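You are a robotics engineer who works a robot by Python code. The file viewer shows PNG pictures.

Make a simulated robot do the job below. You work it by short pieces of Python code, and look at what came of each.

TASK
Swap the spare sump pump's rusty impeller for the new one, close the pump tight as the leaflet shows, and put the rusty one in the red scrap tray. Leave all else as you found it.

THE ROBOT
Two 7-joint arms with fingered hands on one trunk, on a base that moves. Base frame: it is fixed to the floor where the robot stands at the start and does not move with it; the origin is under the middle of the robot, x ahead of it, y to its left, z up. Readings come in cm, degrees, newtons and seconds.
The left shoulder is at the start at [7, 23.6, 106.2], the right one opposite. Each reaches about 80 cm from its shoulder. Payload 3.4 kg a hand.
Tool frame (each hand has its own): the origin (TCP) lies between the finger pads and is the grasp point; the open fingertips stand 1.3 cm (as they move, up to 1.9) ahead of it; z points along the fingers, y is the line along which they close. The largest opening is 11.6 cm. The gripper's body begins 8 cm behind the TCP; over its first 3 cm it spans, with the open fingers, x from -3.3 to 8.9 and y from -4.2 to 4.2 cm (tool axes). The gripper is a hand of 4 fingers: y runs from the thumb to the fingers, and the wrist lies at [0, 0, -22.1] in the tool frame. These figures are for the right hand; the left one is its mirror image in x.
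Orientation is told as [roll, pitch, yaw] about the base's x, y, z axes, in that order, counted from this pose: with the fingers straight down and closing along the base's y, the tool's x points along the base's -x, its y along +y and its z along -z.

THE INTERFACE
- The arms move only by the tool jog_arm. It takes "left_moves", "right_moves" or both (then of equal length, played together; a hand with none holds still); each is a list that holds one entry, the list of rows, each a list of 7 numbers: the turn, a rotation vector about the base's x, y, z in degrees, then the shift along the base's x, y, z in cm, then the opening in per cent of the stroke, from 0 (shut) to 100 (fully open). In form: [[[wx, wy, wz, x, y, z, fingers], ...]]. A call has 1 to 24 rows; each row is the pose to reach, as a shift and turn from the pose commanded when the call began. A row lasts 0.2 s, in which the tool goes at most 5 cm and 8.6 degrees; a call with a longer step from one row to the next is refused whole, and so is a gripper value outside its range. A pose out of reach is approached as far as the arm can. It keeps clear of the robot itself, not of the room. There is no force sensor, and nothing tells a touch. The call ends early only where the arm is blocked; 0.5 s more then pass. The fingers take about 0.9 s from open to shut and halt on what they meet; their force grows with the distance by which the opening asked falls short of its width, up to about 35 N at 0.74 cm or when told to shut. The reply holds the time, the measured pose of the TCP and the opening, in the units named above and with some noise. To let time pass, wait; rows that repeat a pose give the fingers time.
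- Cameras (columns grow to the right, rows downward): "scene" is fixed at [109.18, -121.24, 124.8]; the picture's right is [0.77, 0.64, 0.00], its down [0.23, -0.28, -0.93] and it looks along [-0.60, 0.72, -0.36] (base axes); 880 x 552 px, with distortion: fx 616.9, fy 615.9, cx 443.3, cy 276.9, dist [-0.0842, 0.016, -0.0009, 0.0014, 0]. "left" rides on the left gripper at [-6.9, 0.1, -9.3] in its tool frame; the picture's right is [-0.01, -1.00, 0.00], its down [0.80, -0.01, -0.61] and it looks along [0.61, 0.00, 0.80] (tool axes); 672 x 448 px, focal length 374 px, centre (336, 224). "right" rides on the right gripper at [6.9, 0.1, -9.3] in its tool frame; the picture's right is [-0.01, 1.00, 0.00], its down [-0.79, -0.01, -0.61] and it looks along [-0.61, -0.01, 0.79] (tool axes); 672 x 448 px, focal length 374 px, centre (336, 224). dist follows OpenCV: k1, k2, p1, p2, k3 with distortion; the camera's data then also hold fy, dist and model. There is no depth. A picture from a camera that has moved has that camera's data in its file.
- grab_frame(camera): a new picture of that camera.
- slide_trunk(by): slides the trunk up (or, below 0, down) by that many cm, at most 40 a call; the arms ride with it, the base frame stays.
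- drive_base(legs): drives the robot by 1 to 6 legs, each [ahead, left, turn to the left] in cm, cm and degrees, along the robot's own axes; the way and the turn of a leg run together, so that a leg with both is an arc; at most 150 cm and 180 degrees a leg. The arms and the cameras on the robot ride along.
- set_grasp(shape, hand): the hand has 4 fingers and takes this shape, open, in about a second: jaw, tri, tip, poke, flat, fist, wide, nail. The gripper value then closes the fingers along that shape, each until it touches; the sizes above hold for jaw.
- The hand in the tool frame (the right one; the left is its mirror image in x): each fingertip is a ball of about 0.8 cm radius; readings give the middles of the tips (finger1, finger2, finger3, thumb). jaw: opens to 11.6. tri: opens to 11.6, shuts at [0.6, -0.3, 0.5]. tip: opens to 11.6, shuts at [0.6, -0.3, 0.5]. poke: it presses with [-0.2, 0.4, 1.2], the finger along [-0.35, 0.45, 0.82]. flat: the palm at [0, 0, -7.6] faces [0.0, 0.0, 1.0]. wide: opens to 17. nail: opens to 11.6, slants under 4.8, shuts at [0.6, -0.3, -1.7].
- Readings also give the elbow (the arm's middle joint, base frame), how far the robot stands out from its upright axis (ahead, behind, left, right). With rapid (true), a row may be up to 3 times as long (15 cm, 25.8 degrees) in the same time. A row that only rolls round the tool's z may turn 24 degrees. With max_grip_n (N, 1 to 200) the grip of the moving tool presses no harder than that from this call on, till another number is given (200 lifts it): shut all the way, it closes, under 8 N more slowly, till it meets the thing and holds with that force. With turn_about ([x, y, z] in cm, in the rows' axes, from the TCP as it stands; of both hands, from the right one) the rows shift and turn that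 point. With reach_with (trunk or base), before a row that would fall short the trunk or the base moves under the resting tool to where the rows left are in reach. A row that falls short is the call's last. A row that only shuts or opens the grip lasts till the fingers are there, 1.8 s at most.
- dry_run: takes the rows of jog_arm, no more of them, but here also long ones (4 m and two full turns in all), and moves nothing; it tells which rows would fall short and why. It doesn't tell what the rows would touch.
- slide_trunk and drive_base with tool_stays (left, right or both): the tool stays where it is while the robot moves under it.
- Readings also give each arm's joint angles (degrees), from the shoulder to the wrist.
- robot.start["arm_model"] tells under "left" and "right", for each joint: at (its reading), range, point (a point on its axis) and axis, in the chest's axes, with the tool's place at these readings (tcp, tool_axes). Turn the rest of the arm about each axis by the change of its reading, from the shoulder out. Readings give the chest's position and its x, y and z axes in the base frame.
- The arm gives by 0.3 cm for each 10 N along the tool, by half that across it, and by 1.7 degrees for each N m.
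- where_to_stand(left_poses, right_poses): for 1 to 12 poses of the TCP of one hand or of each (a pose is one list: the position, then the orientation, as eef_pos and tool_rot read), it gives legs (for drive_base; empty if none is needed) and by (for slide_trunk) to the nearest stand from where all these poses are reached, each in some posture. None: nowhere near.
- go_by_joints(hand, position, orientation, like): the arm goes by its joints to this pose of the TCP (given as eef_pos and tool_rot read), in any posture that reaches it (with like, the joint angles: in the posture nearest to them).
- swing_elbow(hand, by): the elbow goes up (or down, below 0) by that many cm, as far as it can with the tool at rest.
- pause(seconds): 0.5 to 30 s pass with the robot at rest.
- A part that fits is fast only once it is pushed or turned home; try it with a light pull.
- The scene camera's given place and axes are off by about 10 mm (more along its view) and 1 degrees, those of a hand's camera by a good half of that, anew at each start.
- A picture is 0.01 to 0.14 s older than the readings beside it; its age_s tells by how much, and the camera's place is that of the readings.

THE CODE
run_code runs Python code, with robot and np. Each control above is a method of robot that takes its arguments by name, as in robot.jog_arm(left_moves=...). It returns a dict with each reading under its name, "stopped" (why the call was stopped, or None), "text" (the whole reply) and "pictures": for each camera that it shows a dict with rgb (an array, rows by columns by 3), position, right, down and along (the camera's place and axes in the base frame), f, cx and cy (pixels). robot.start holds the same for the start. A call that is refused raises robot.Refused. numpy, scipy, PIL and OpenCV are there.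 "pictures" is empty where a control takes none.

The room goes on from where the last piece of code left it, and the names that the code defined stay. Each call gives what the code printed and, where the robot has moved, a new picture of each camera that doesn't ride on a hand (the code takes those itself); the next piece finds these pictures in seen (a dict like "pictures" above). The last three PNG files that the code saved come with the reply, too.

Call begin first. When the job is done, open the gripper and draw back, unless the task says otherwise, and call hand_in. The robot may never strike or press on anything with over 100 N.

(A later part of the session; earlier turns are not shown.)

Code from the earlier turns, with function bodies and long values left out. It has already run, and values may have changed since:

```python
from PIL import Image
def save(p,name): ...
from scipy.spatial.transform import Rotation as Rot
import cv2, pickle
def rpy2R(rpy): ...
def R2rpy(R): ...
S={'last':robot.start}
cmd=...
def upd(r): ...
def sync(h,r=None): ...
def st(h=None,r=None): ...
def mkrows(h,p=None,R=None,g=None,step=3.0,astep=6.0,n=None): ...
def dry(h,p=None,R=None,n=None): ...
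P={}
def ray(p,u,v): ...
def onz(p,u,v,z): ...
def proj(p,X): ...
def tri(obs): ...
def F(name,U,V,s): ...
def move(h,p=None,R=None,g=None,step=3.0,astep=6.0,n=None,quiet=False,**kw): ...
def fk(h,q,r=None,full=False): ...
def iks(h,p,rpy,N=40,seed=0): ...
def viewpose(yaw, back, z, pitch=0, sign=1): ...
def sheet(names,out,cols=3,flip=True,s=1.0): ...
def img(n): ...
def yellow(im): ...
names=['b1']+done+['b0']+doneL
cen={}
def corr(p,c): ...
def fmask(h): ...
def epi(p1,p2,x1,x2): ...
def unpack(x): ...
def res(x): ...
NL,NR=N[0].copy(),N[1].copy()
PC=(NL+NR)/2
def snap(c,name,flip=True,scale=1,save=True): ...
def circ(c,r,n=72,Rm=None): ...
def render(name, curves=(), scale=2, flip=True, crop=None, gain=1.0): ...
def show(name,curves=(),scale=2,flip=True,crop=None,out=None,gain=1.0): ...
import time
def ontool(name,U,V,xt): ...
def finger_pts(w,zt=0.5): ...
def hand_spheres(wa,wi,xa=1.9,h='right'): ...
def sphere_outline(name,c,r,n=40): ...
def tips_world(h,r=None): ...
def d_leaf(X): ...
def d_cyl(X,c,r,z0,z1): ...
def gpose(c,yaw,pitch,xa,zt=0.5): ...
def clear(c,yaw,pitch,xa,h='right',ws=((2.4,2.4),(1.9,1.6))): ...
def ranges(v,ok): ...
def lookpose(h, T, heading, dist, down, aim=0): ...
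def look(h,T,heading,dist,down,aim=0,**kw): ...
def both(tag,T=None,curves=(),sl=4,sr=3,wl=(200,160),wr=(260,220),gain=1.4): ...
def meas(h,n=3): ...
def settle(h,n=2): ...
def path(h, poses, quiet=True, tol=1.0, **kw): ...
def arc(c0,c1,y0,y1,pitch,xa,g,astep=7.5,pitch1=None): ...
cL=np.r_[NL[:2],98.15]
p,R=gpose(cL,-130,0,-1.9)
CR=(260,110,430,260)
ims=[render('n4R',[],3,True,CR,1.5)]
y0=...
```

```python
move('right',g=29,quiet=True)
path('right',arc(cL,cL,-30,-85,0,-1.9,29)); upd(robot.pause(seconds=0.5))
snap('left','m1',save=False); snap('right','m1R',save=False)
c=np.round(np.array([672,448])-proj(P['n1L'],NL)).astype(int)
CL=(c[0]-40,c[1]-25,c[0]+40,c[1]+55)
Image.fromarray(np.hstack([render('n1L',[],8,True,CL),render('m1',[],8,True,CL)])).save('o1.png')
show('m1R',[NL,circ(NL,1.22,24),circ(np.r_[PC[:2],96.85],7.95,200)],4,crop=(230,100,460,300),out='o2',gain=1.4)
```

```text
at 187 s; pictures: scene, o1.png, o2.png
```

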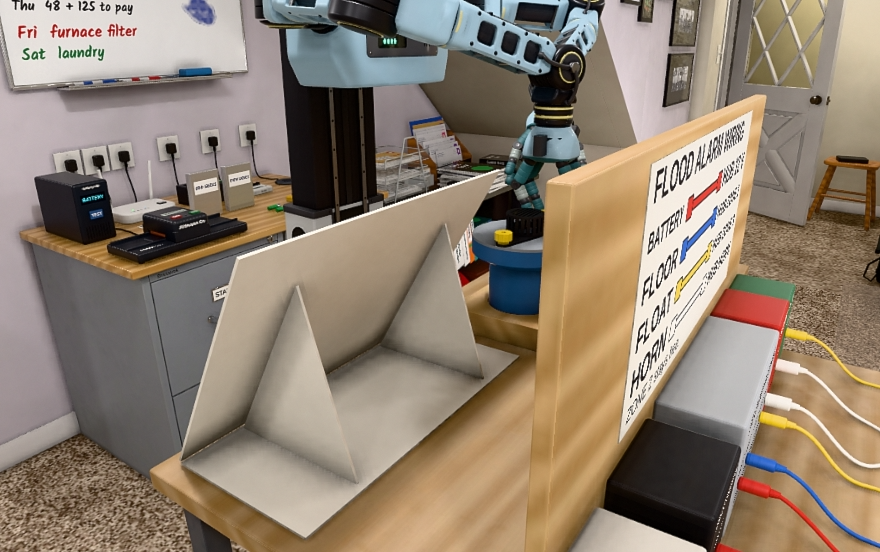

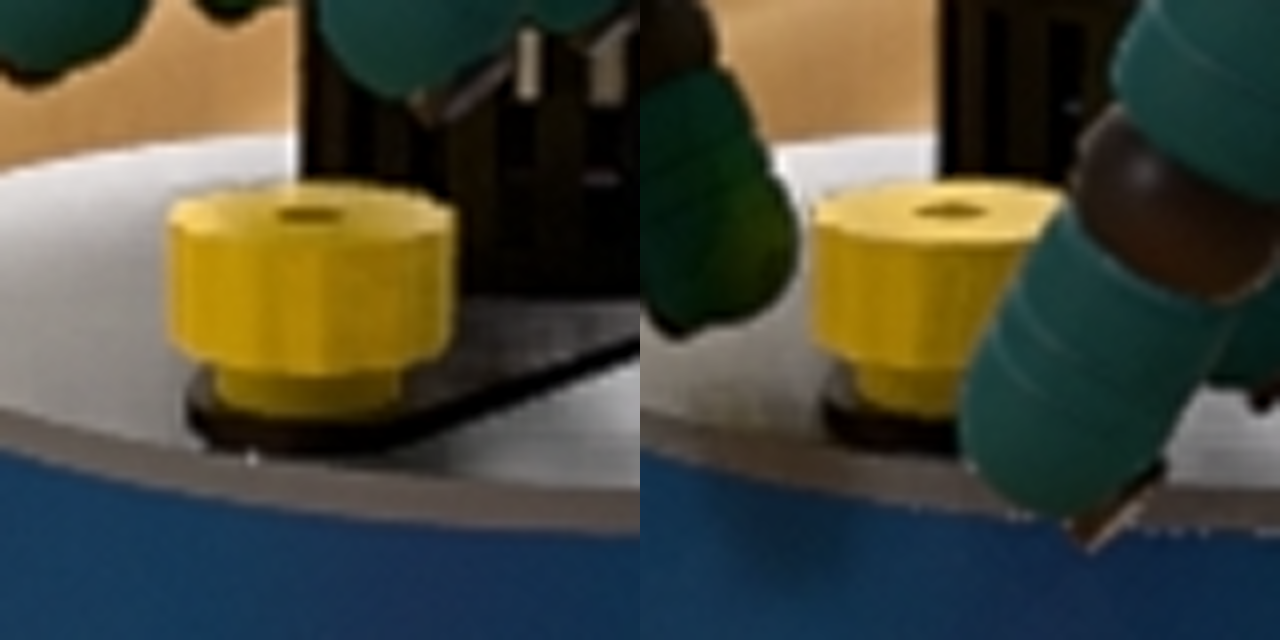

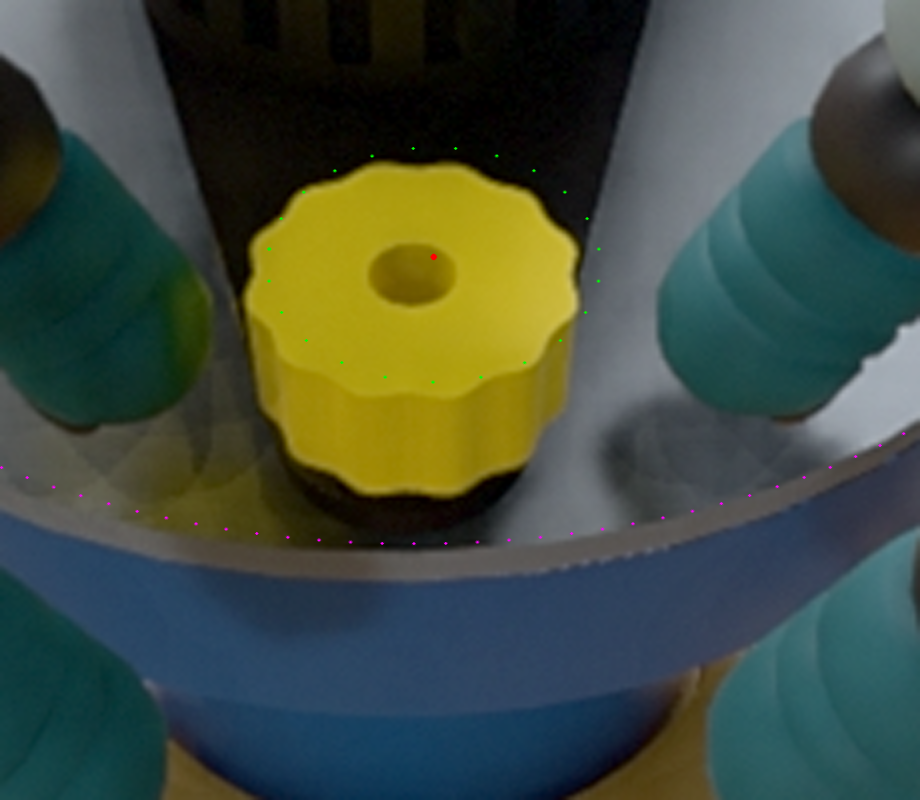

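```python
def nut_h(name,c0,cols=(-12,-4),rng=(-30,28)):
    im=img(name)[::-1,::-1].astype(float)
    a=im[c0[1]+rng[0]:c0[1]+60,c0[0]+cols[0]:c0[0]+cols[1]].mean(1)
    yel=(np.minimum(a[:,0],a[:,1])-a[:,2])/(a.max(1)+20)
    blue=(a[:,2]-a[:,0])/(a.max(1)+20)
    return yel,blue
def shift_between(ref,cur,box,search=25):
    A=img(ref)[::-1,::-1].astype(np.float32);B=img(cur)[::-1,::-1].astype(np.float32)
    def ft(I):
        s_=I.sum(2,keepdims=True)+30; return np.ascontiguousarray(np.dstack([(I[...,0]-I[...,2])/s_[...,0],np.log(s_[...,0])*0.25]).astype(np.float32))
    x0,y0,x1,y1=box;T=ft(A)[y0:y1,x0:x1];W=ft(B)[y0-search:y1+4,x0-4:x1+4]
    k=6;T=cv2.resize(T,None,fx=k,fy=k,interpolation=cv2.INTER_CUBIC);W=cv2.resize(W,None,fx=k,fy=k,interpolation=cv2.INTER_CUBIC)
    m=cv2.matchTemplate(W,T,cv2.TM_CCOEFF_NORMED);_,mx,_,l=cv2.minMaxLoc(m)
    return np.array([l[0]/k-4,l[1]/k-search]),mx
c0=c.copy()
def rise(name):
    a,ma=shift_between('n1L',name,(c0[0]-16,c0[1]+8,c0[0]-2,c0[1]+23))
    b,mb=shift_between('n1L',name,(c0[0]-20,c0[1]+34,c0[0]-2,c0[1]+48),4)
    return round(-(a[1]-b[1])*26/374,3),round(ma,2),round(mb,2)
print(rise('m1'))
turned=100;log=[]
def strokeL(z,y0=-140,y1=-28,lift=0.03):
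    global turned
    c=np.r_[NL[:2],z]
    ycur=R2rpy(cmd['right']['R'])[2]
    path('right',arc(c,c,ycur,y0,0,-1.9,29,astep=8))
    if not S['ok']: return
    move('right',g=0,quiet=True,max_grip_n=25)
    ta=S['last']['right_fingertips']
    r=path('right',arc(c,c+[0,0,lift],y0,y1,0,-1.9,0,astep=8))
    if not S['ok']: return
    turned+=y1-y0; tb=r['right_fingertips']; zz=r['right_eef_pos'][2]
    snap('right','sR',save=False)
    move('right',g=29,quiet=True)
    path('right',arc(c,c,y1,-85,0,-1.9,29,astep=8))
    nm='s%d'%turned; snap('left',nm,save=False); log.append(nm)
    print(turned,rise(nm),'tips',ta[1][1],ta[2][1],tb[1][1],tb[2][1],'z',zz)
t0=time.time()
for i in range(4):
    strokeL(98.15+turned/360*0.1)
    if not S['ok']: break
print(time.time()-t0)
Image.fromarray(np.hstack([render(n,[],5,True,CL) for n in log[-4:]])).save('o1.png')
```

```text
(np.float64(0.058), 0.95, 0.99)
212 (np.float64(0.093), 0.97, 0.99) tips 1.77 -1.64 1.77 -1.64 z 98.65
324 (np.float64(0.127), 0.99, 0.99) tips 1.73 -1.65 1.73 -1.65 z 98.62
436 (np.float64(0.151), 0.95, 0.99) tips 1.65 -1.82 1.65 -1.82 z 98.67
548 (np.float64(0.174), 0.96, 0.99) tips 1.47 -1.79 1.5 -1.79 z 98.84
142.52682209014893
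at 242 s; pictures: scene, o1.png
```

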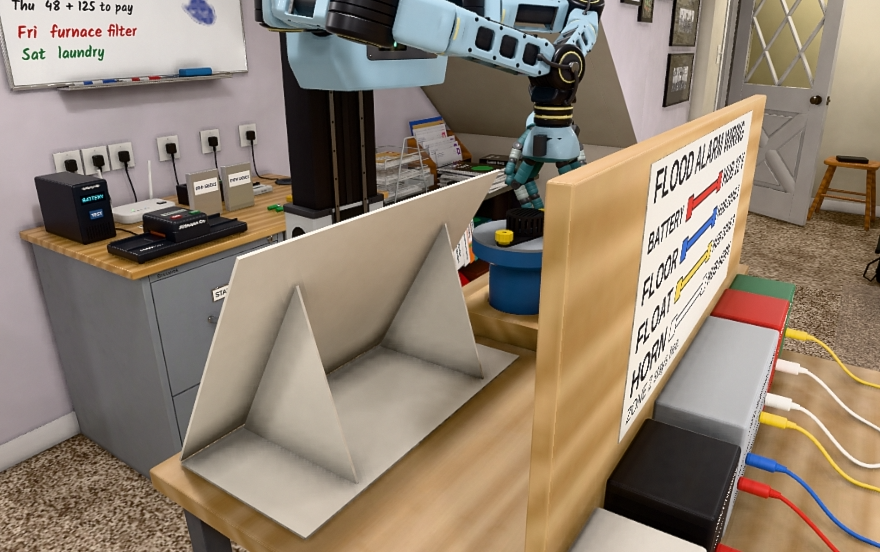

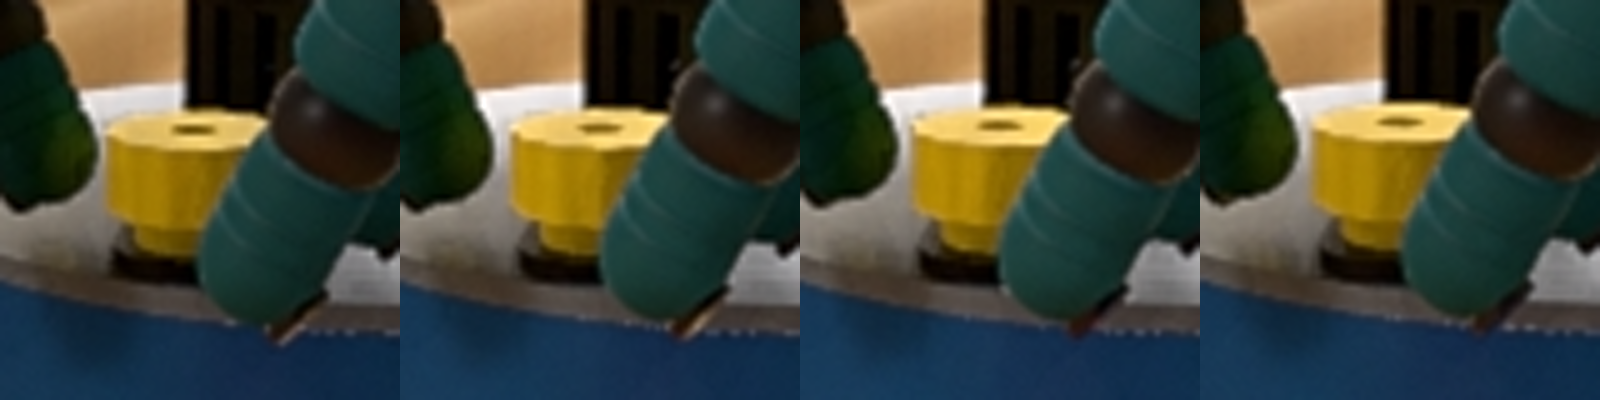

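```python
def tile2uv(i,X,Y):
    n=names[i//2];j=i%2
    X=X+0.5-(i%8)*164;Y=Y+0.5-(i//8)*164
    return P[n],cen[n,j][0]+0.5+(X-82)/4,cen[n,j][1]+0.5+(Y-82)/4
for i,X,Y in [(6,1066,75),(8,82,248),(10,408,238),(26,407,571),(34,408,735),(36,740,735)]:
    p,u,v=tile2uv(i,X,Y); o,d=ray(p,u,v)
    zs=np.linspace(96.5,99,251); e=[np.linalg.norm(proj(p,np.r_[NL[:2],z])-[u,v]) for z in zs]
    print(names[i//2],zs[np.argmin(e)],min(e),np.degrees(np.arccos(-d[2])))
```

```text
cr2 97.82 0.23081519792961544 8.691350748009988
cr3 97.98 0.31684398328101704 11.014782922901816
cr4 97.92 0.08222006851694653 18.464018070703894
cl1 98.04 0.18314817702835182 16.698932345386314
cl5 97.58 0.03561970133600957 4.3976793542625305
cl6 98.03 0.10913464075725642 16.232913713331914
at 242 s; pictures: none, as the robot has not moved
```

```python
def strokeL(z,y0=-141,y1=-26,lift=0.03,chk=True):
    global turned
    c=np.r_[NL[:2],z]
    ycur=R2rpy(cmd['right']['R'])[2]
    path('right',arc(c,c,ycur,y0,0,-1.9,29,astep=8.4))
    if not S['ok']: return
    move('right',g=10,quiet=True,max_grip_n=20)
    ta=S['last']['right_fingertips']
    r=path('right',arc(c,c+[0,0,lift],y0,y1,0,-1.9,10,astep=8.4))
    if not S['ok']: return
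    turned+=y1-y0; tb=r['right_fingertips']; zz=r['right_eef_pos'][2]
    move('right',g=29,quiet=True)
    if chk:
        path('right',arc(c,c,y1,-85,0,-1.9,29,astep=8.4))
        nm='s%d'%turned; snap('left',nm,save=False); log.append(nm)
        print(turned,rise(nm),'tips',ta[1][1],ta[2][1],tb[1][1],tb[2][1],'z',zz)
t0=time.time()
for i in range(8):
    strokeL(98.12+turned/360*0.1,chk=i%2==1)
    if not S['ok']: break
print(time.time()-t0)
Image.fromarray(np.hstack([render(n,[],5,True,CL) for n in log[-4:]])).save('o1.png')
```

```text
778 (np.float64(0.243), 0.95, 0.99) tips 1.64 -1.75 1.85 -1.69 z 98.64
1008 (np.float64(0.29), 0.94, 0.99) tips 1.61 -1.8 1.62 -1.7 z 98.88
1238 (np.float64(0.371), 0.91, 0.99) tips 1.57 -1.83 1.57 -1.83 z 98.9
1468 (np.float64(0.429), 0.9, 0.99) tips 1.6 -1.75 1.74 -1.72 z 98.93
189.67345595359802
at 339 s; pictures: scene, o1.png
```

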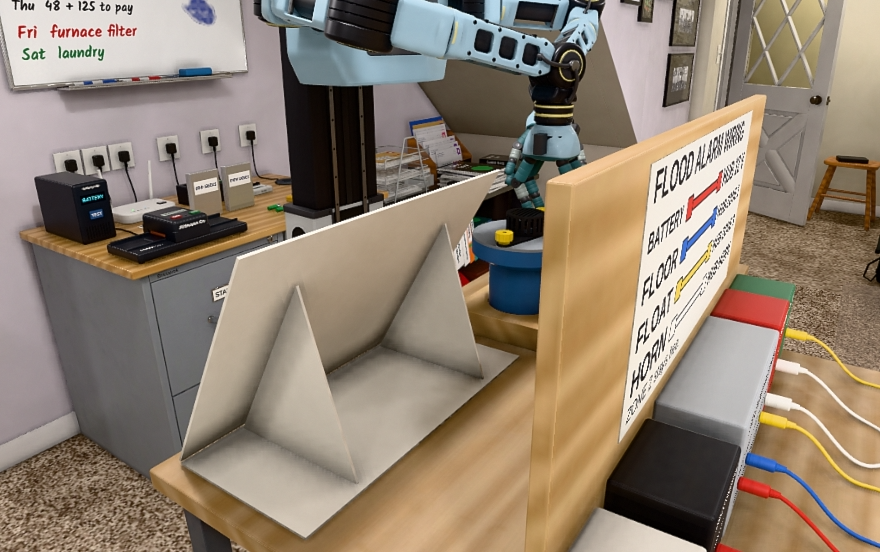

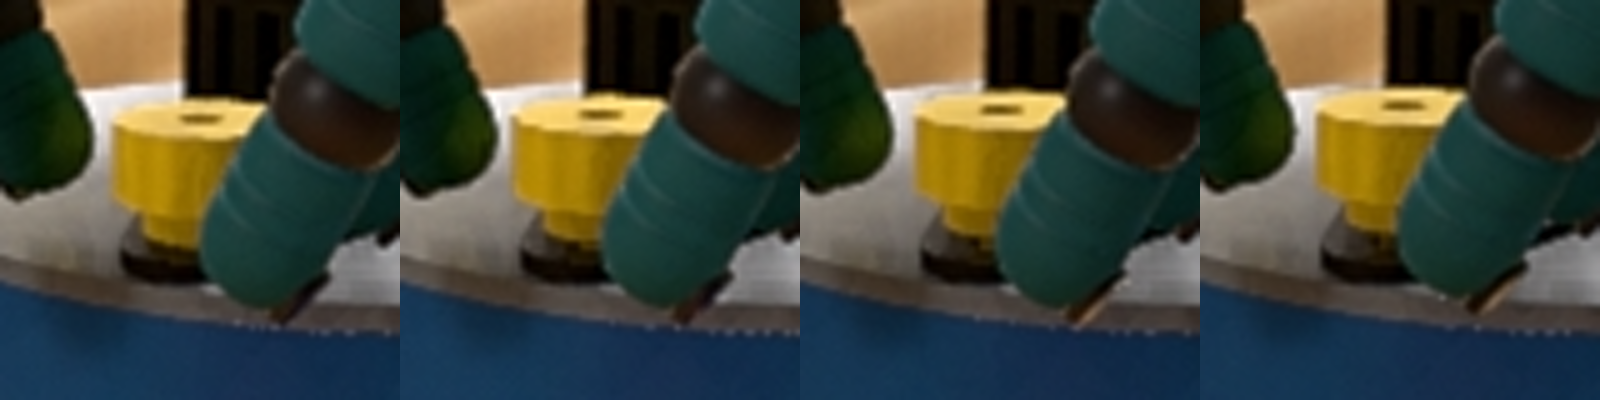

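```python
def bgshift(a,b,boxes):
    A=cv2.cvtColor(img(a)[::-1,::-1],cv2.COLOR_RGB2GRAY).astype(np.float32);B=cv2.cvtColor(img(b)[::-1,::-1],cv2.COLOR_RGB2GRAY).astype(np.float32)
    out=[]
    for x0,y0,x1,y1 in boxes:
        k=4;s_=18
        T=cv2.resize(A[y0:y1,x0:x1],None,fx=k,fy=k,interpolation=cv2.INTER_CUBIC);W=cv2.resize(B[y0-s_:y1+s_,x0-s_:x1+s_],None,fx=k,fy=k,interpolation=cv2.INTER_CUBIC)
        _,mx,_,l=cv2.minMaxLoc(cv2.matchTemplate(W,T,cv2.TM_CCOEFF_NORMED)); out.append((l[0]/k-s_,l[1]/k-s_,round(mx,2)))
    return out
def strokeLp(z,y0=-141,y1=-26,pull=0.4):
    global turned
    c=np.r_[NL[:2],z]
    ycur=R2rpy(cmd['right']['R'])[2]
    path('right',arc(c,c,ycur,y0,0,-1.9,29,astep=8.4))
    move('right',g=10,quiet=True,max_grip_n=20)
    r=path('right',arc(c,c+[0,0,0.03],y0,y1,0,-1.9,10,astep=8.4))
    turned+=y1-y0
    z0=upd(robot.pause(seconds=0.5))['right_eef_pos'][2]; snap('right','pa',save=False); snap('left','paL',save=False)
    move('right',cmd['right']['p']+[0,0,pull],n=2,quiet=True)
    z1=upd(robot.pause(seconds=0.5))['right_eef_pos'][2]; snap('right','pb',save=False); snap('left','pbL',save=False)
    print(turned,'dz',round(z1-z0,2),bgshift('pa','pb',[(270,60,400,120),(300,135,370,215)]),S['last']['right_fingertips'][1:3])
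    return z1-z0
strokeLp(98.12+turned/360*0.1)
Image.fromarray(np.vstack([np.hstack([render(n,[],3,True,(230,40,460,260),1.4) for n in ['pa','pb']]),np.hstack([render(n,[],6,True,(c0[0]-55,c0[1]-25,c0[0]+60,c0[1]+45)) for n in ['paL','pbL']])])).save('o1.png')
```

```text
1583 dz 0.33 [(-2.0, 6.25, 0.98), (0.75, -0.25, 0.99)] [[-1.95, 1.56, 0.41], [-1.88, -1.78, 0.27]]
at 348 s; pictures: scene, o1.png
```

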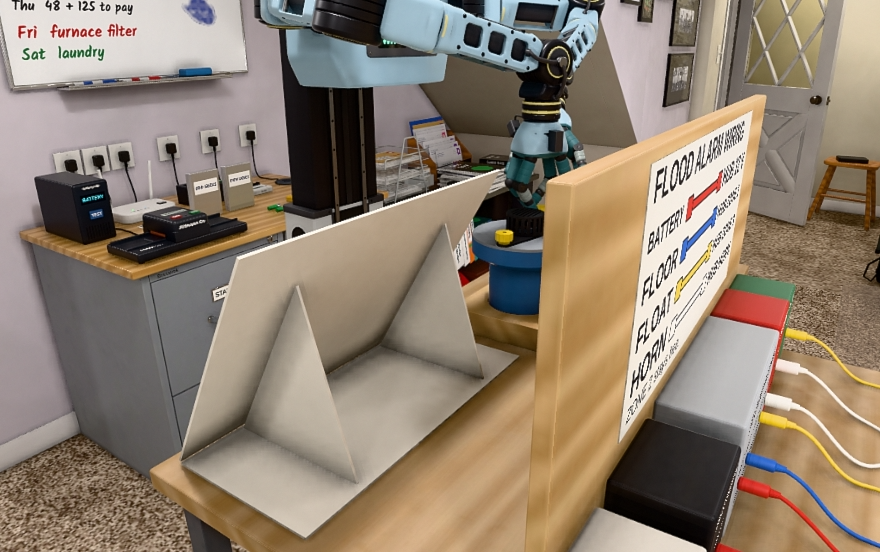

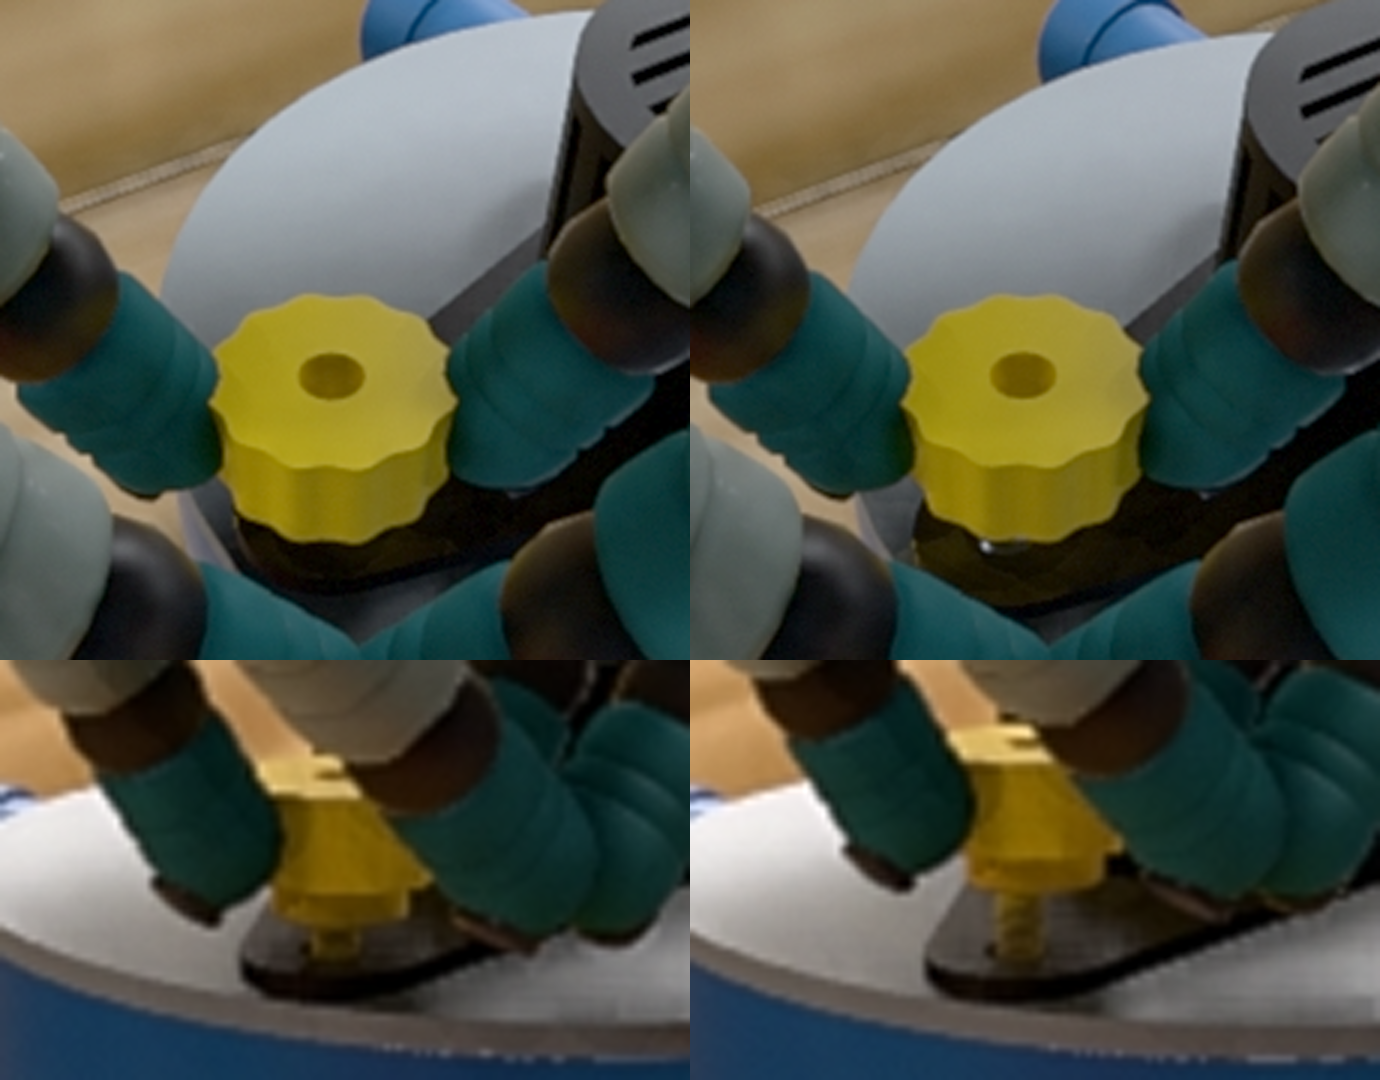

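```python
move('right',cmd['right']['p']+[0,0,1.5],step=0.5,quiet=True); upd(robot.pause(seconds=0.5))
both('n6',NL)
move('right',cmd['right']['p']+[0,0,5],step=1.5,quiet=True)
move('left',[52,-12,106],[0,35,100],quiet=True)
p,R=lookpose('left',[55,-31,84],270,30,25); print(p,R2rpy(R)); dry('left',p,R)
```

```text
[ 55.1  -14.23  91.63] [-0.  27.6 90. ]
every row is in reach
left fingertips at the last pose, as now bent (base frame): [[48.6, -13.0, 90.4], [48.6, -16.4, 92.2], [61.8, -16.4, 92.2], [61.8, -13.0, 90.4]]
at 353 s; pictures: scene, n6.png
```

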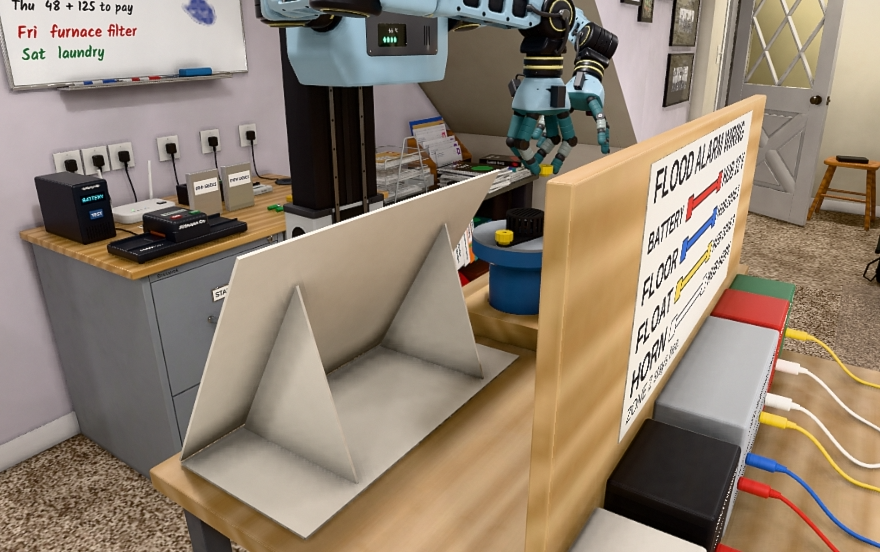

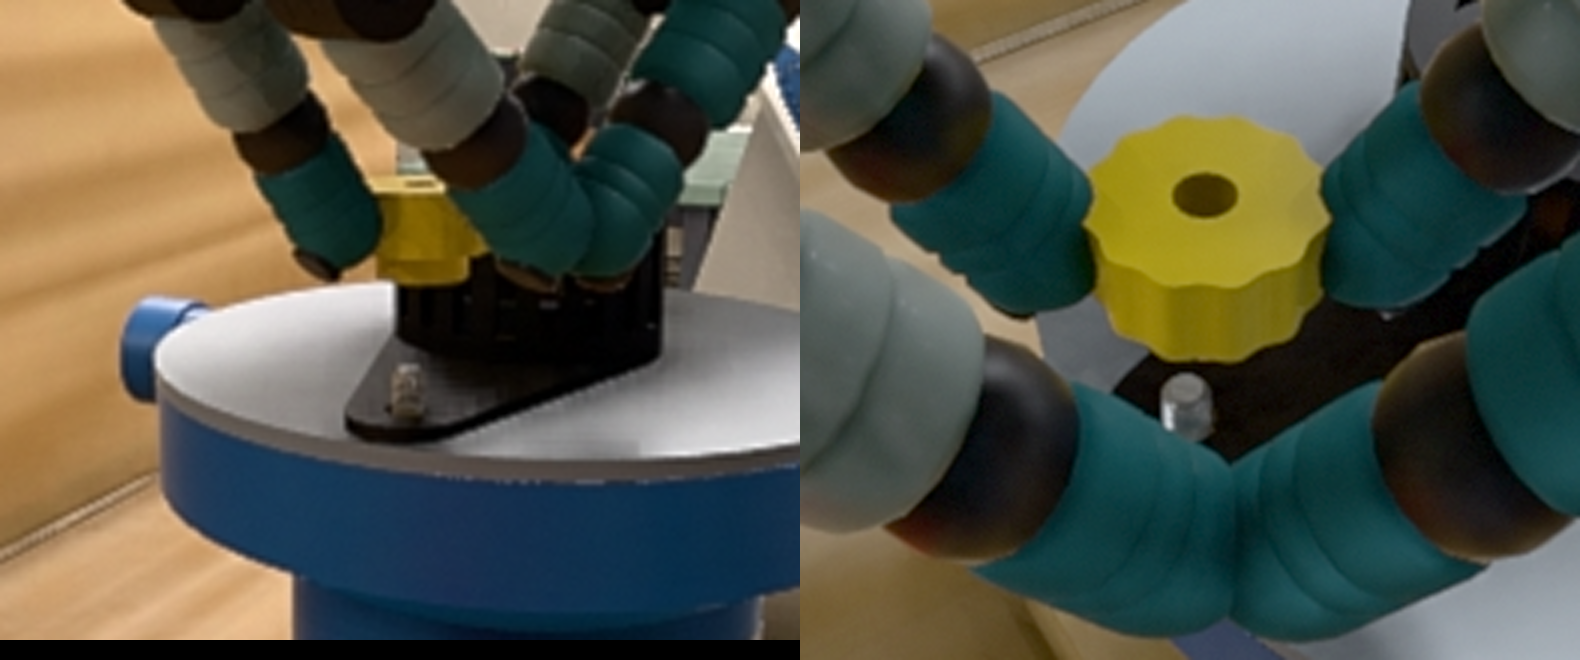

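```python
move('left',p+[0,2,0],R,quiet=True)
SP1=np.array([58,-30.,83.2])
p,R=gpose([57,-30,104],0,0,-1.9); move('right',p,R,quiet=True,step=2)
p,R=gpose(SP1+[0,0,1.5],0,0,-1.9); move('right',p,R,step=2)
settle('right')
both('n7',SP1,[circ([58,-30,82.2],0.85,24)],sl=4,wl=(200,160))
show('n7L',scale=2)
```

```text
right pos [56.03, -30.01, 85.2] rot [0.2, 0.1, 0.0] gap 1.52 q [69.9, 5.9, -111.1, 76.0, 74.2, -63.6, -12.4] elb [47.29, -56.01, 121.81]
 t 359.1 stopped None
settle err [-0.07  0.01  0.  ] [ 0.2 -0.  -0. ]
at 361 s; pictures: scene, n7.png, n7L.png
```

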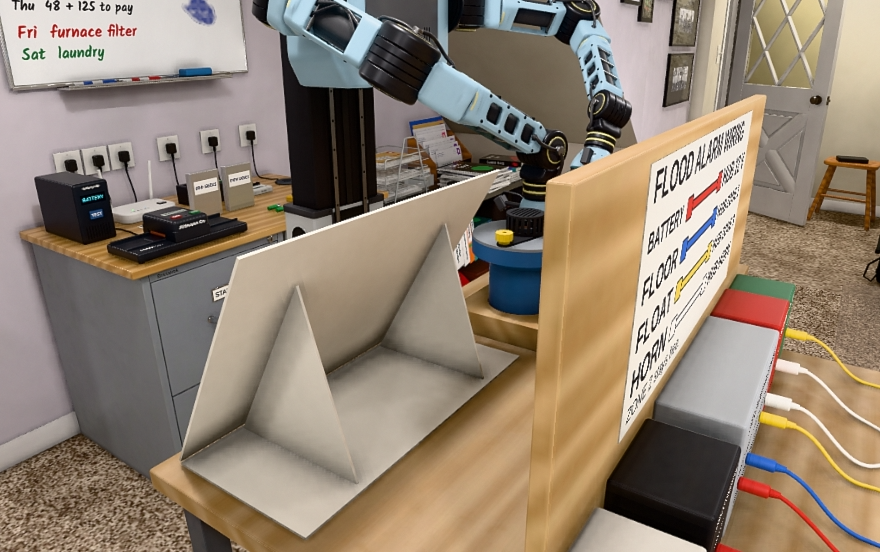

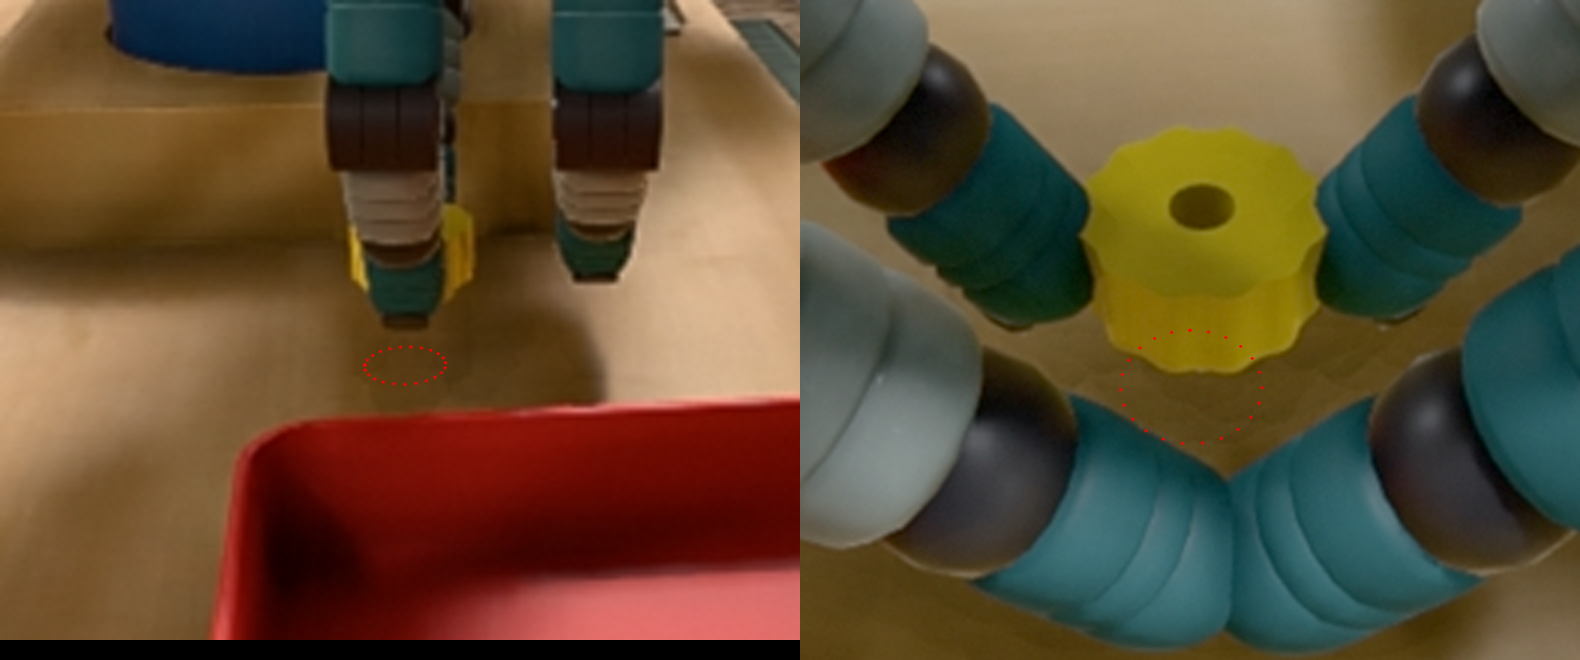

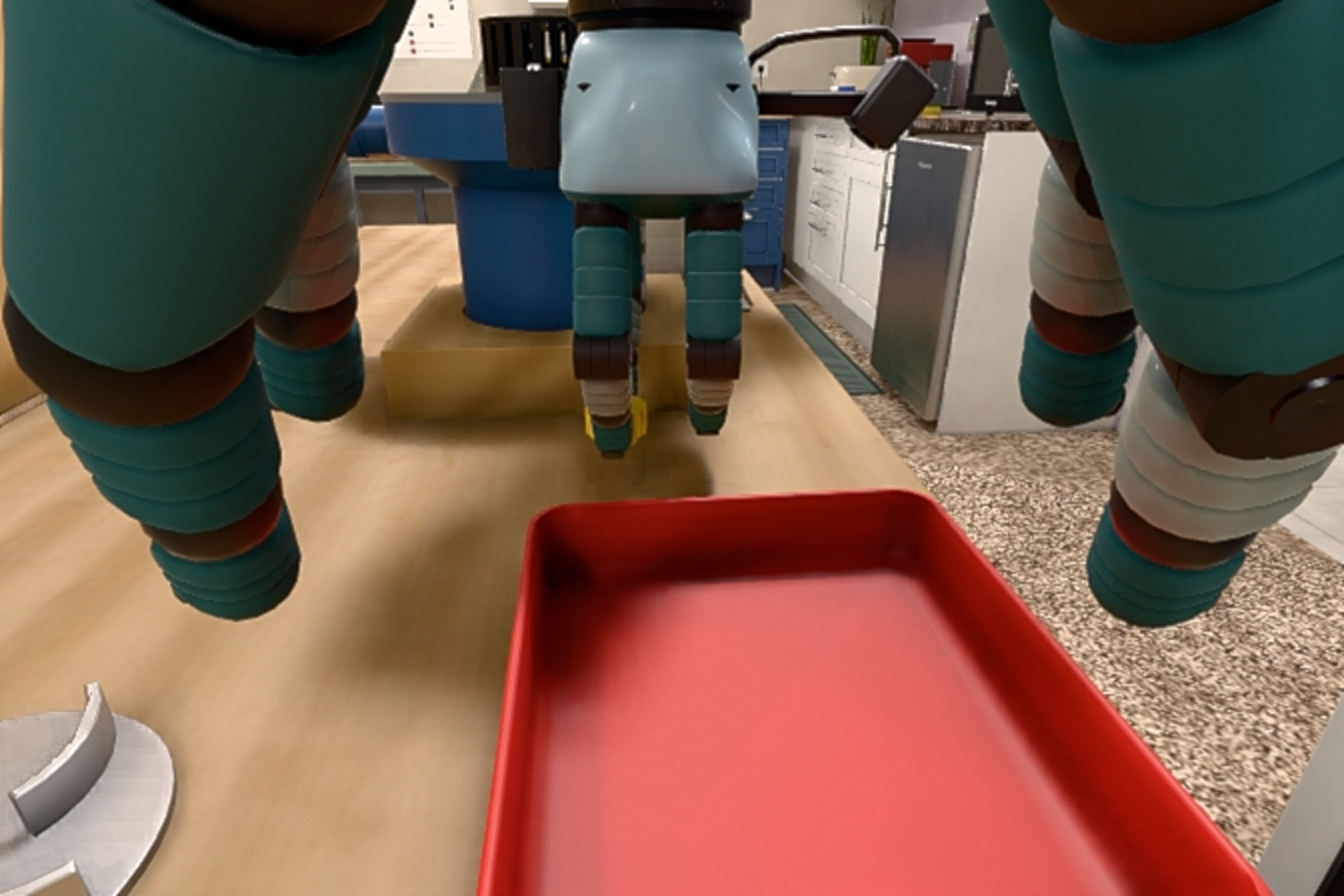

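```python
def descend(h,zs,n=1):
    for z in zs:
        move(h,np.r_[cmd[h]['p'][:2],z],quiet=True,n=2)
        pm,Rm,t=meas(h,n); print('cmd z %.2f'%z,'err',pm-cmd[h]['p'],'rot',Rot.from_matrix(Rm@cmd[h]['R'].T).as_rotvec(degrees=True))
descend('right',[84.4,84.0,83.8,83.6,83.45],2)
both('n8',SP1,[circ([58,-30,82.2],0.85,24)],sl=4,wl=(200,160))
```

```text
cmd z 84.40 err [-0.14 -0.06 -0.09] rot [ 0.2 -0.  -0. ]
cmd z 84.00 err [ 0.02  0.06 -0.07] rot [ 0.15 -0.   -0.  ]
cmd z 83.80 err [-0.1   0.07 -0.08] rot [ 0.2 -0.  -0. ]
cmd z 83.60 err [-0.03  0.03 -0.03] rot [ 0.2 -0.  -0. ]
cmd z 83.45 err [-0.07  0.16  0.  ] rot [ 0.2 -0.  -0. ]
at 369 s; pictures: scene, n8.png
```

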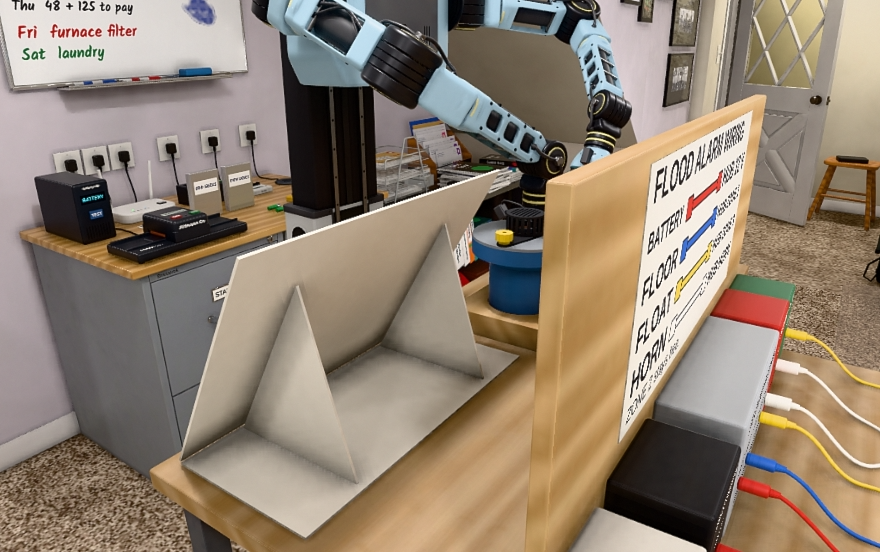

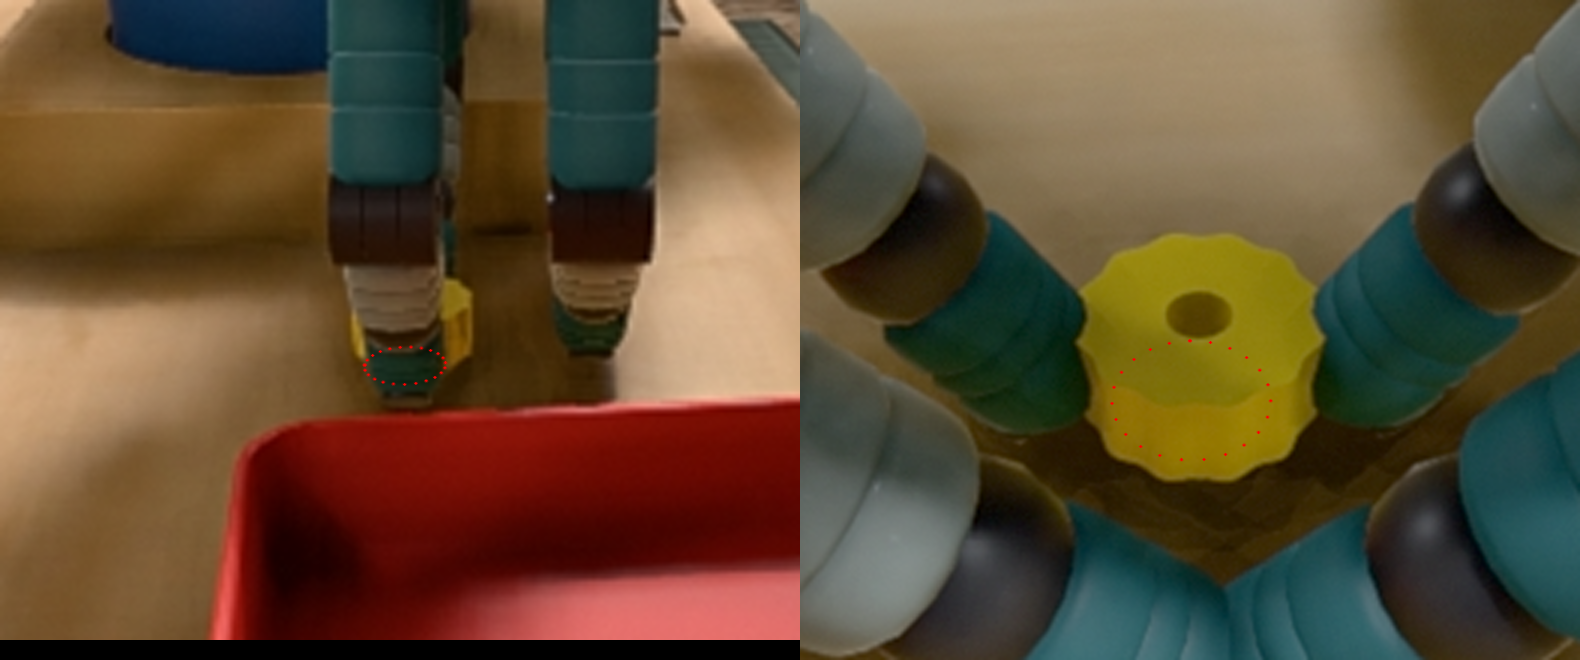

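```python
descend('right',[83.3],2)
descend('right',[83.5],1)
move('right',g=30,quiet=True)
move('right',cmd['right']['p']+[0,0,4],step=1.0,quiet=True); upd(robot.pause(seconds=0.5))
both('n9',SP1,[circ([58,-30,83.85],1.22,24)],sl=4,wl=(200,160))
```

```text
cmd z 83.30 err [-0.02 -0.03  0.04] rot [ 0.2 -0.1 -0.1]
cmd z 83.50 err [ 0.   0.  -0.1] rot [ 0.2 -0.  -0. ]
at 375 s; pictures: scene, n9.png
```

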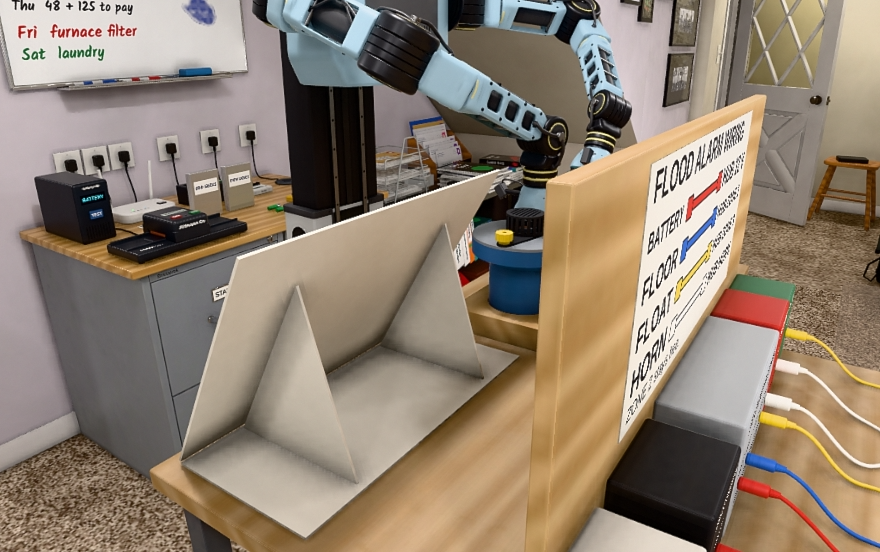

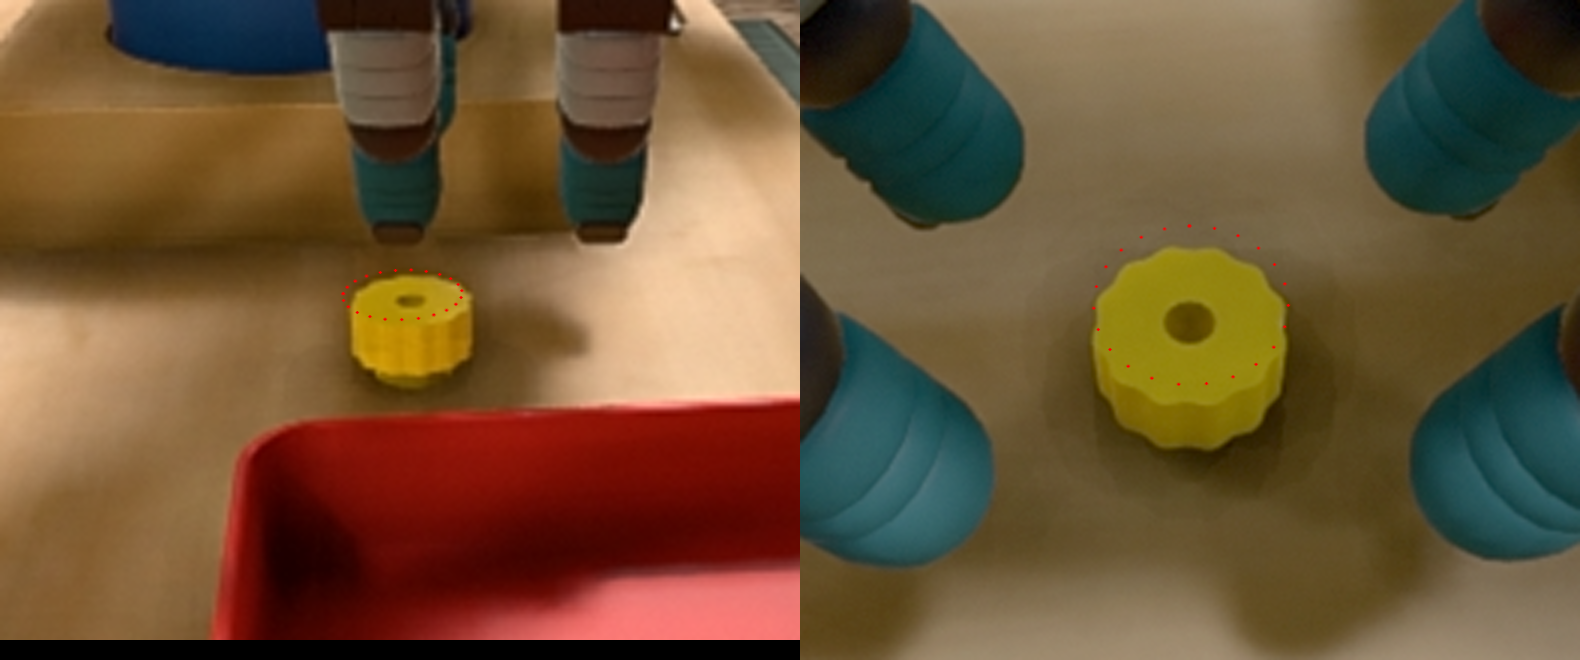

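```python
NUT1=np.array([57.8,-30.0,83.7])
_hs=hand_spheres
def hand_spheres(wa,wi,xa=1.9,h='right'):
    H=_hs(wa,wi,xa,h); sx=-1 if h=='right' else 1
    ex=[[sx*x,y,z,1.0,0] for x in (3.5,4.7) for y in (-1,1) for z in (-10,-12)]
    return np.vstack([H,ex])
c=np.r_[NR[:2],98.25]
ys=np.arange(45,131,5)
print('     ',' '.join('%9d'%y for y in ys))
for pitch in (20,25,30,35,40,45,50,55,60):
    print(pitch,'  ',' '.join('%4.1f/%4.1f'%tuple(clear(c,y,pitch,-1.9,ws=((2.35,2.35),(1.75,0.45)))[:2]) for y in ys))
print('closed only')
for pitch in (25,30,35,40,45,50):
    print(pitch,'  ',' '.join('%4.1f/%4.1f'%tuple(clear(c,y,pitch,-1.9,ws=((1.75,0.45),))[:2]) for y in ys))
```

```text
45        50        55        60        65        70        75        80        85        90        95       100       105       110       115       120       125       130
20     0.1/ 0.1  0.3/ 0.4  0.6/ 0.7  0.9/ 0.9  1.2/ 0.9  1.5/ 0.9  1.8/ 0.8  2.1/ 0.6  2.4/ 0.4  2.7/ 0.2  3.0/ 0.1  2.7/-0.1  2.4/-0.2  2.1/-0.4  1.8/-0.5  1.5/-0.7  1.2/-0.9  0.9/-0.9
25    -0.1/ 0.7  0.1/ 0.9  0.4/ 0.9  0.6/ 1.0  0.9/ 0.9  1.2/ 0.9  1.5/ 0.9  1.8/ 0.7  2.2/ 0.4  2.5/ 0.3  2.8/ 0.2  2.5/ 0.1  2.2/-0.0  1.9/-0.1  1.6/-0.3  1.3/-0.4  1.0/-0.6  0.7/-0.7
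30    -0.4/ 0.9 -0.1/ 1.0  0.1/ 1.0  0.4/ 1.0  0.6/ 1.0  0.9/ 1.0  1.3/ 1.0  1.6/ 0.8  1.9/ 0.6  2.2/ 0.4  2.6/ 0.3  2.3/ 0.2  2.0/ 0.2  1.6/ 0.0  1.3/-0.1  1.0/-0.2  0.7/-0.3  0.4/-0.4
35    -0.6/ 1.0 -0.4/ 1.1 -0.1/ 1.1  0.1/ 1.1  0.4/ 1.1  0.7/ 1.1  1.0/ 1.1  1.3/ 1.0  1.7/ 0.7  2.0/ 0.5  2.4/ 0.4  2.1/ 0.3  1.7/ 0.3  1.4/ 0.2  1.0/ 0.1  0.7/ 0.0  0.4/-0.1  0.1/-0.2
40    -0.8/ 1.0 -0.6/ 1.2 -0.4/ 1.2 -0.2/ 1.2  0.1/ 1.2  0.4/ 1.2  0.7/ 1.2  1.0/ 1.2  1.4/ 0.9  1.7/ 0.7  2.0/ 0.5  1.7/ 0.4  1.4/ 0.4  1.1/ 0.3  0.7/ 0.3  0.4/ 0.2  0.1/ 0.1 -0.1/ 0.1
45    -1.0/ 1.1 -0.8/ 1.3 -0.7/ 1.3 -0.5/ 1.3 -0.2/ 1.4  0.0/ 1.4  0.4/ 1.3  0.7/ 1.3  1.0/ 1.2  1.3/ 0.9  1.7/ 0.7  1.4/ 0.6  1.1/ 0.5  0.8/ 0.5  0.4/ 0.5  0.1/ 0.4 -0.2/ 0.3 -0.4/ 0.3
50    -1.1/ 1.2 -0.9/ 1.4 -0.9/ 1.5 -0.8/ 1.5 -0.5/ 1.5 -0.3/ 1.5  0.0/ 1.5  0.4/ 1.5  0.6/ 1.4  1.0/ 1.2  1.3/ 1.0  1.0/ 0.8  0.7/ 0.7  0.4/ 0.6  0.1/ 0.6 -0.2/ 0.6 -0.5/ 0.5 -0.7/ 0.5
55    -1.2/ 1.3 -1.1/ 1.5 -1.1/ 1.7 -1.0/ 1.7 -0.8/ 1.7 -0.6/ 1.8 -0.3/ 1.7 -0.0/ 1.7  0.2/ 1.7  0.5/ 1.4  0.8/ 1.2  0.6/ 1.0  0.3/ 0.9 -0.0/ 0.8 -0.2/ 0.7 -0.5/ 0.8 -0.8/ 0.7 -0.9/ 0.7
60    -1.3/ 1.5 -1.3/ 1.7 -1.3/ 1.9 -1.1/ 1.9 -1.1/ 1.9 -0.9/ 2.0 -0.6/ 2.0 -0.4/ 1.9 -0.1/ 1.9  0.1/ 1.7  0.3/ 1.5  0.1/ 1.3 -0.1/ 1.1 -0.4/ 1.0 -0.5/ 0.9 -0.9/ 0.9 -1.1/ 0.9 -1.1/ 0.8
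closed only
25     0.0/ 0.7  0.2/ 0.9  0.4/ 0.9  0.6/ 1.0  0.9/ 0.9  1.2/ 0.9  1.5/ 0.9  1.8/ 0.9  2.2/ 0.8  2.5/ 0.8  2.8/ 0.7  2.5/ 0.6  2.2/ 0.6  1.9/ 0.4  1.6/ 0.3  1.3/ 0.2  1.0/ 0.0  0.7/-0.1
30    -0.2/ 0.9 -0.0/ 1.0  0.1/ 1.0  0.4/ 1.0  0.6/ 1.0  0.9/ 1.0  1.3/ 1.0  1.6/ 1.0  1.9/ 1.0  2.2/ 1.0  2.6/ 0.9  2.3/ 0.9  2.0/ 0.8  1.6/ 0.7  1.3/ 0.6  1.0/ 0.5  0.7/ 0.4  0.4/ 0.3
35    -0.4/ 1.1 -0.3/ 1.1 -0.1/ 1.1  0.1/ 1.1  0.4/ 1.1  0.7/ 1.1  1.0/ 1.1  1.3/ 1.1  1.7/ 1.1  2.0/ 1.1  2.4/ 1.1  2.1/ 1.1  1.7/ 1.1  1.4/ 1.0  1.0/ 1.0  0.7/ 0.9  0.4/ 0.8  0.1/ 0.6
40    -0.6/ 1.3 -0.5/ 1.2 -0.4/ 1.2 -0.2/ 1.2  0.1/ 1.2  0.4/ 1.2  0.7/ 1.2  1.0/ 1.2  1.4/ 1.3  1.7/ 1.3  2.0/ 1.3  1.7/ 1.3  1.4/ 1.3  1.1/ 1.3  0.7/ 1.2  0.4/ 1.2  0.1/ 1.1 -0.1/ 1.0
45    -0.7/ 1.4 -0.7/ 1.4 -0.7/ 1.3 -0.4/ 1.3 -0.2/ 1.4  0.0/ 1.4  0.4/ 1.3  0.7/ 1.3  1.0/ 1.4  1.3/ 1.5  1.7/ 1.5  1.4/ 1.5  1.1/ 1.5  0.8/ 1.5  0.4/ 1.5  0.1/ 1.4 -0.2/ 1.4 -0.4/ 1.3
50    -0.9/ 1.6 -0.9/ 1.5 -0.9/ 1.5 -0.7/ 1.5 -0.5/ 1.5 -0.3/ 1.5  0.0/ 1.5  0.4/ 1.5  0.6/ 1.5  1.0/ 1.6  1.3/ 1.7  1.0/ 1.7  0.7/ 1.7  0.4/ 1.7  0.1/ 1.7 -0.2/ 1.7 -0.5/ 1.6 -0.6/ 1.6
at 375 s; pictures: none, as the robot has not moved
```

```python
move('right',[57,-32,112],quiet=True)
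cR=np.r_[NR[:2],98.2]
for dv in ([0,0,1],[0,0.3,1],[0,0.6,1]):
    print(dv,[np.round(clear(cR+np.array(dv)*s_,88,40,-1.9,ws=((2.35,2.35),))[:2],1).tolist() for s_ in (0,1,2,3,4,6,8,10,12)])
p,R=lookpose('left',NR,312,36,12); print(p,R2rpy(R)); dry('left',p,R)
p,R=gpose(cR+np.array([0,0.3,1])*12,88,40,-1.9); print(p); dry('right',p,R)
```

```text
[0, 0, 1] [[1.7, 0.8], [2.1, 0.8], [2.6, 0.8], [3.1, 1.0], [3.6, 1.3], [4.8, 0.7], [6.4, 0.3], [8.1, 1.6], [9.9, 3.5]]
[0, 0.3, 1] [[1.7, 0.8], [1.9, 1.1], [2.1, 1.4], [2.3, 1.8], [2.6, 2.3], [3.8, 2.3], [5.4, 2.7], [7.2, 3.8], [9.2, 5.4]]
[0, 0.6, 1] [[1.7, 0.8], [1.7, 1.4], [1.6, 2.0], [1.6, 2.7], [1.8, 3.3], [3.2, 4.0], [5.2, 5.0], [7.2, 6.6], [9.2, 8.5]]
[ 47.12 -33.76 103.69] [  0.   40.6 132. ]
every row is in reach
left fingertips at the last pose, as now bent (base frame): [[41.5, -37.5, 102.2], [43.5, -39.7, 104.7], [53.3, -30.9, 104.7], [51.3, -28.7, 102.2]]
[ 63.02 -49.14 111.8 ]
every row is in reach
right fingertips at the last pose, as now bent (base frame): [[60.5, -50.9, 112.6], [60.6, -48.0, 110.2], [65.6, -48.1, 110.2], [65.5, -51.1, 112.6]]
at 377 s; pictures: scene
```

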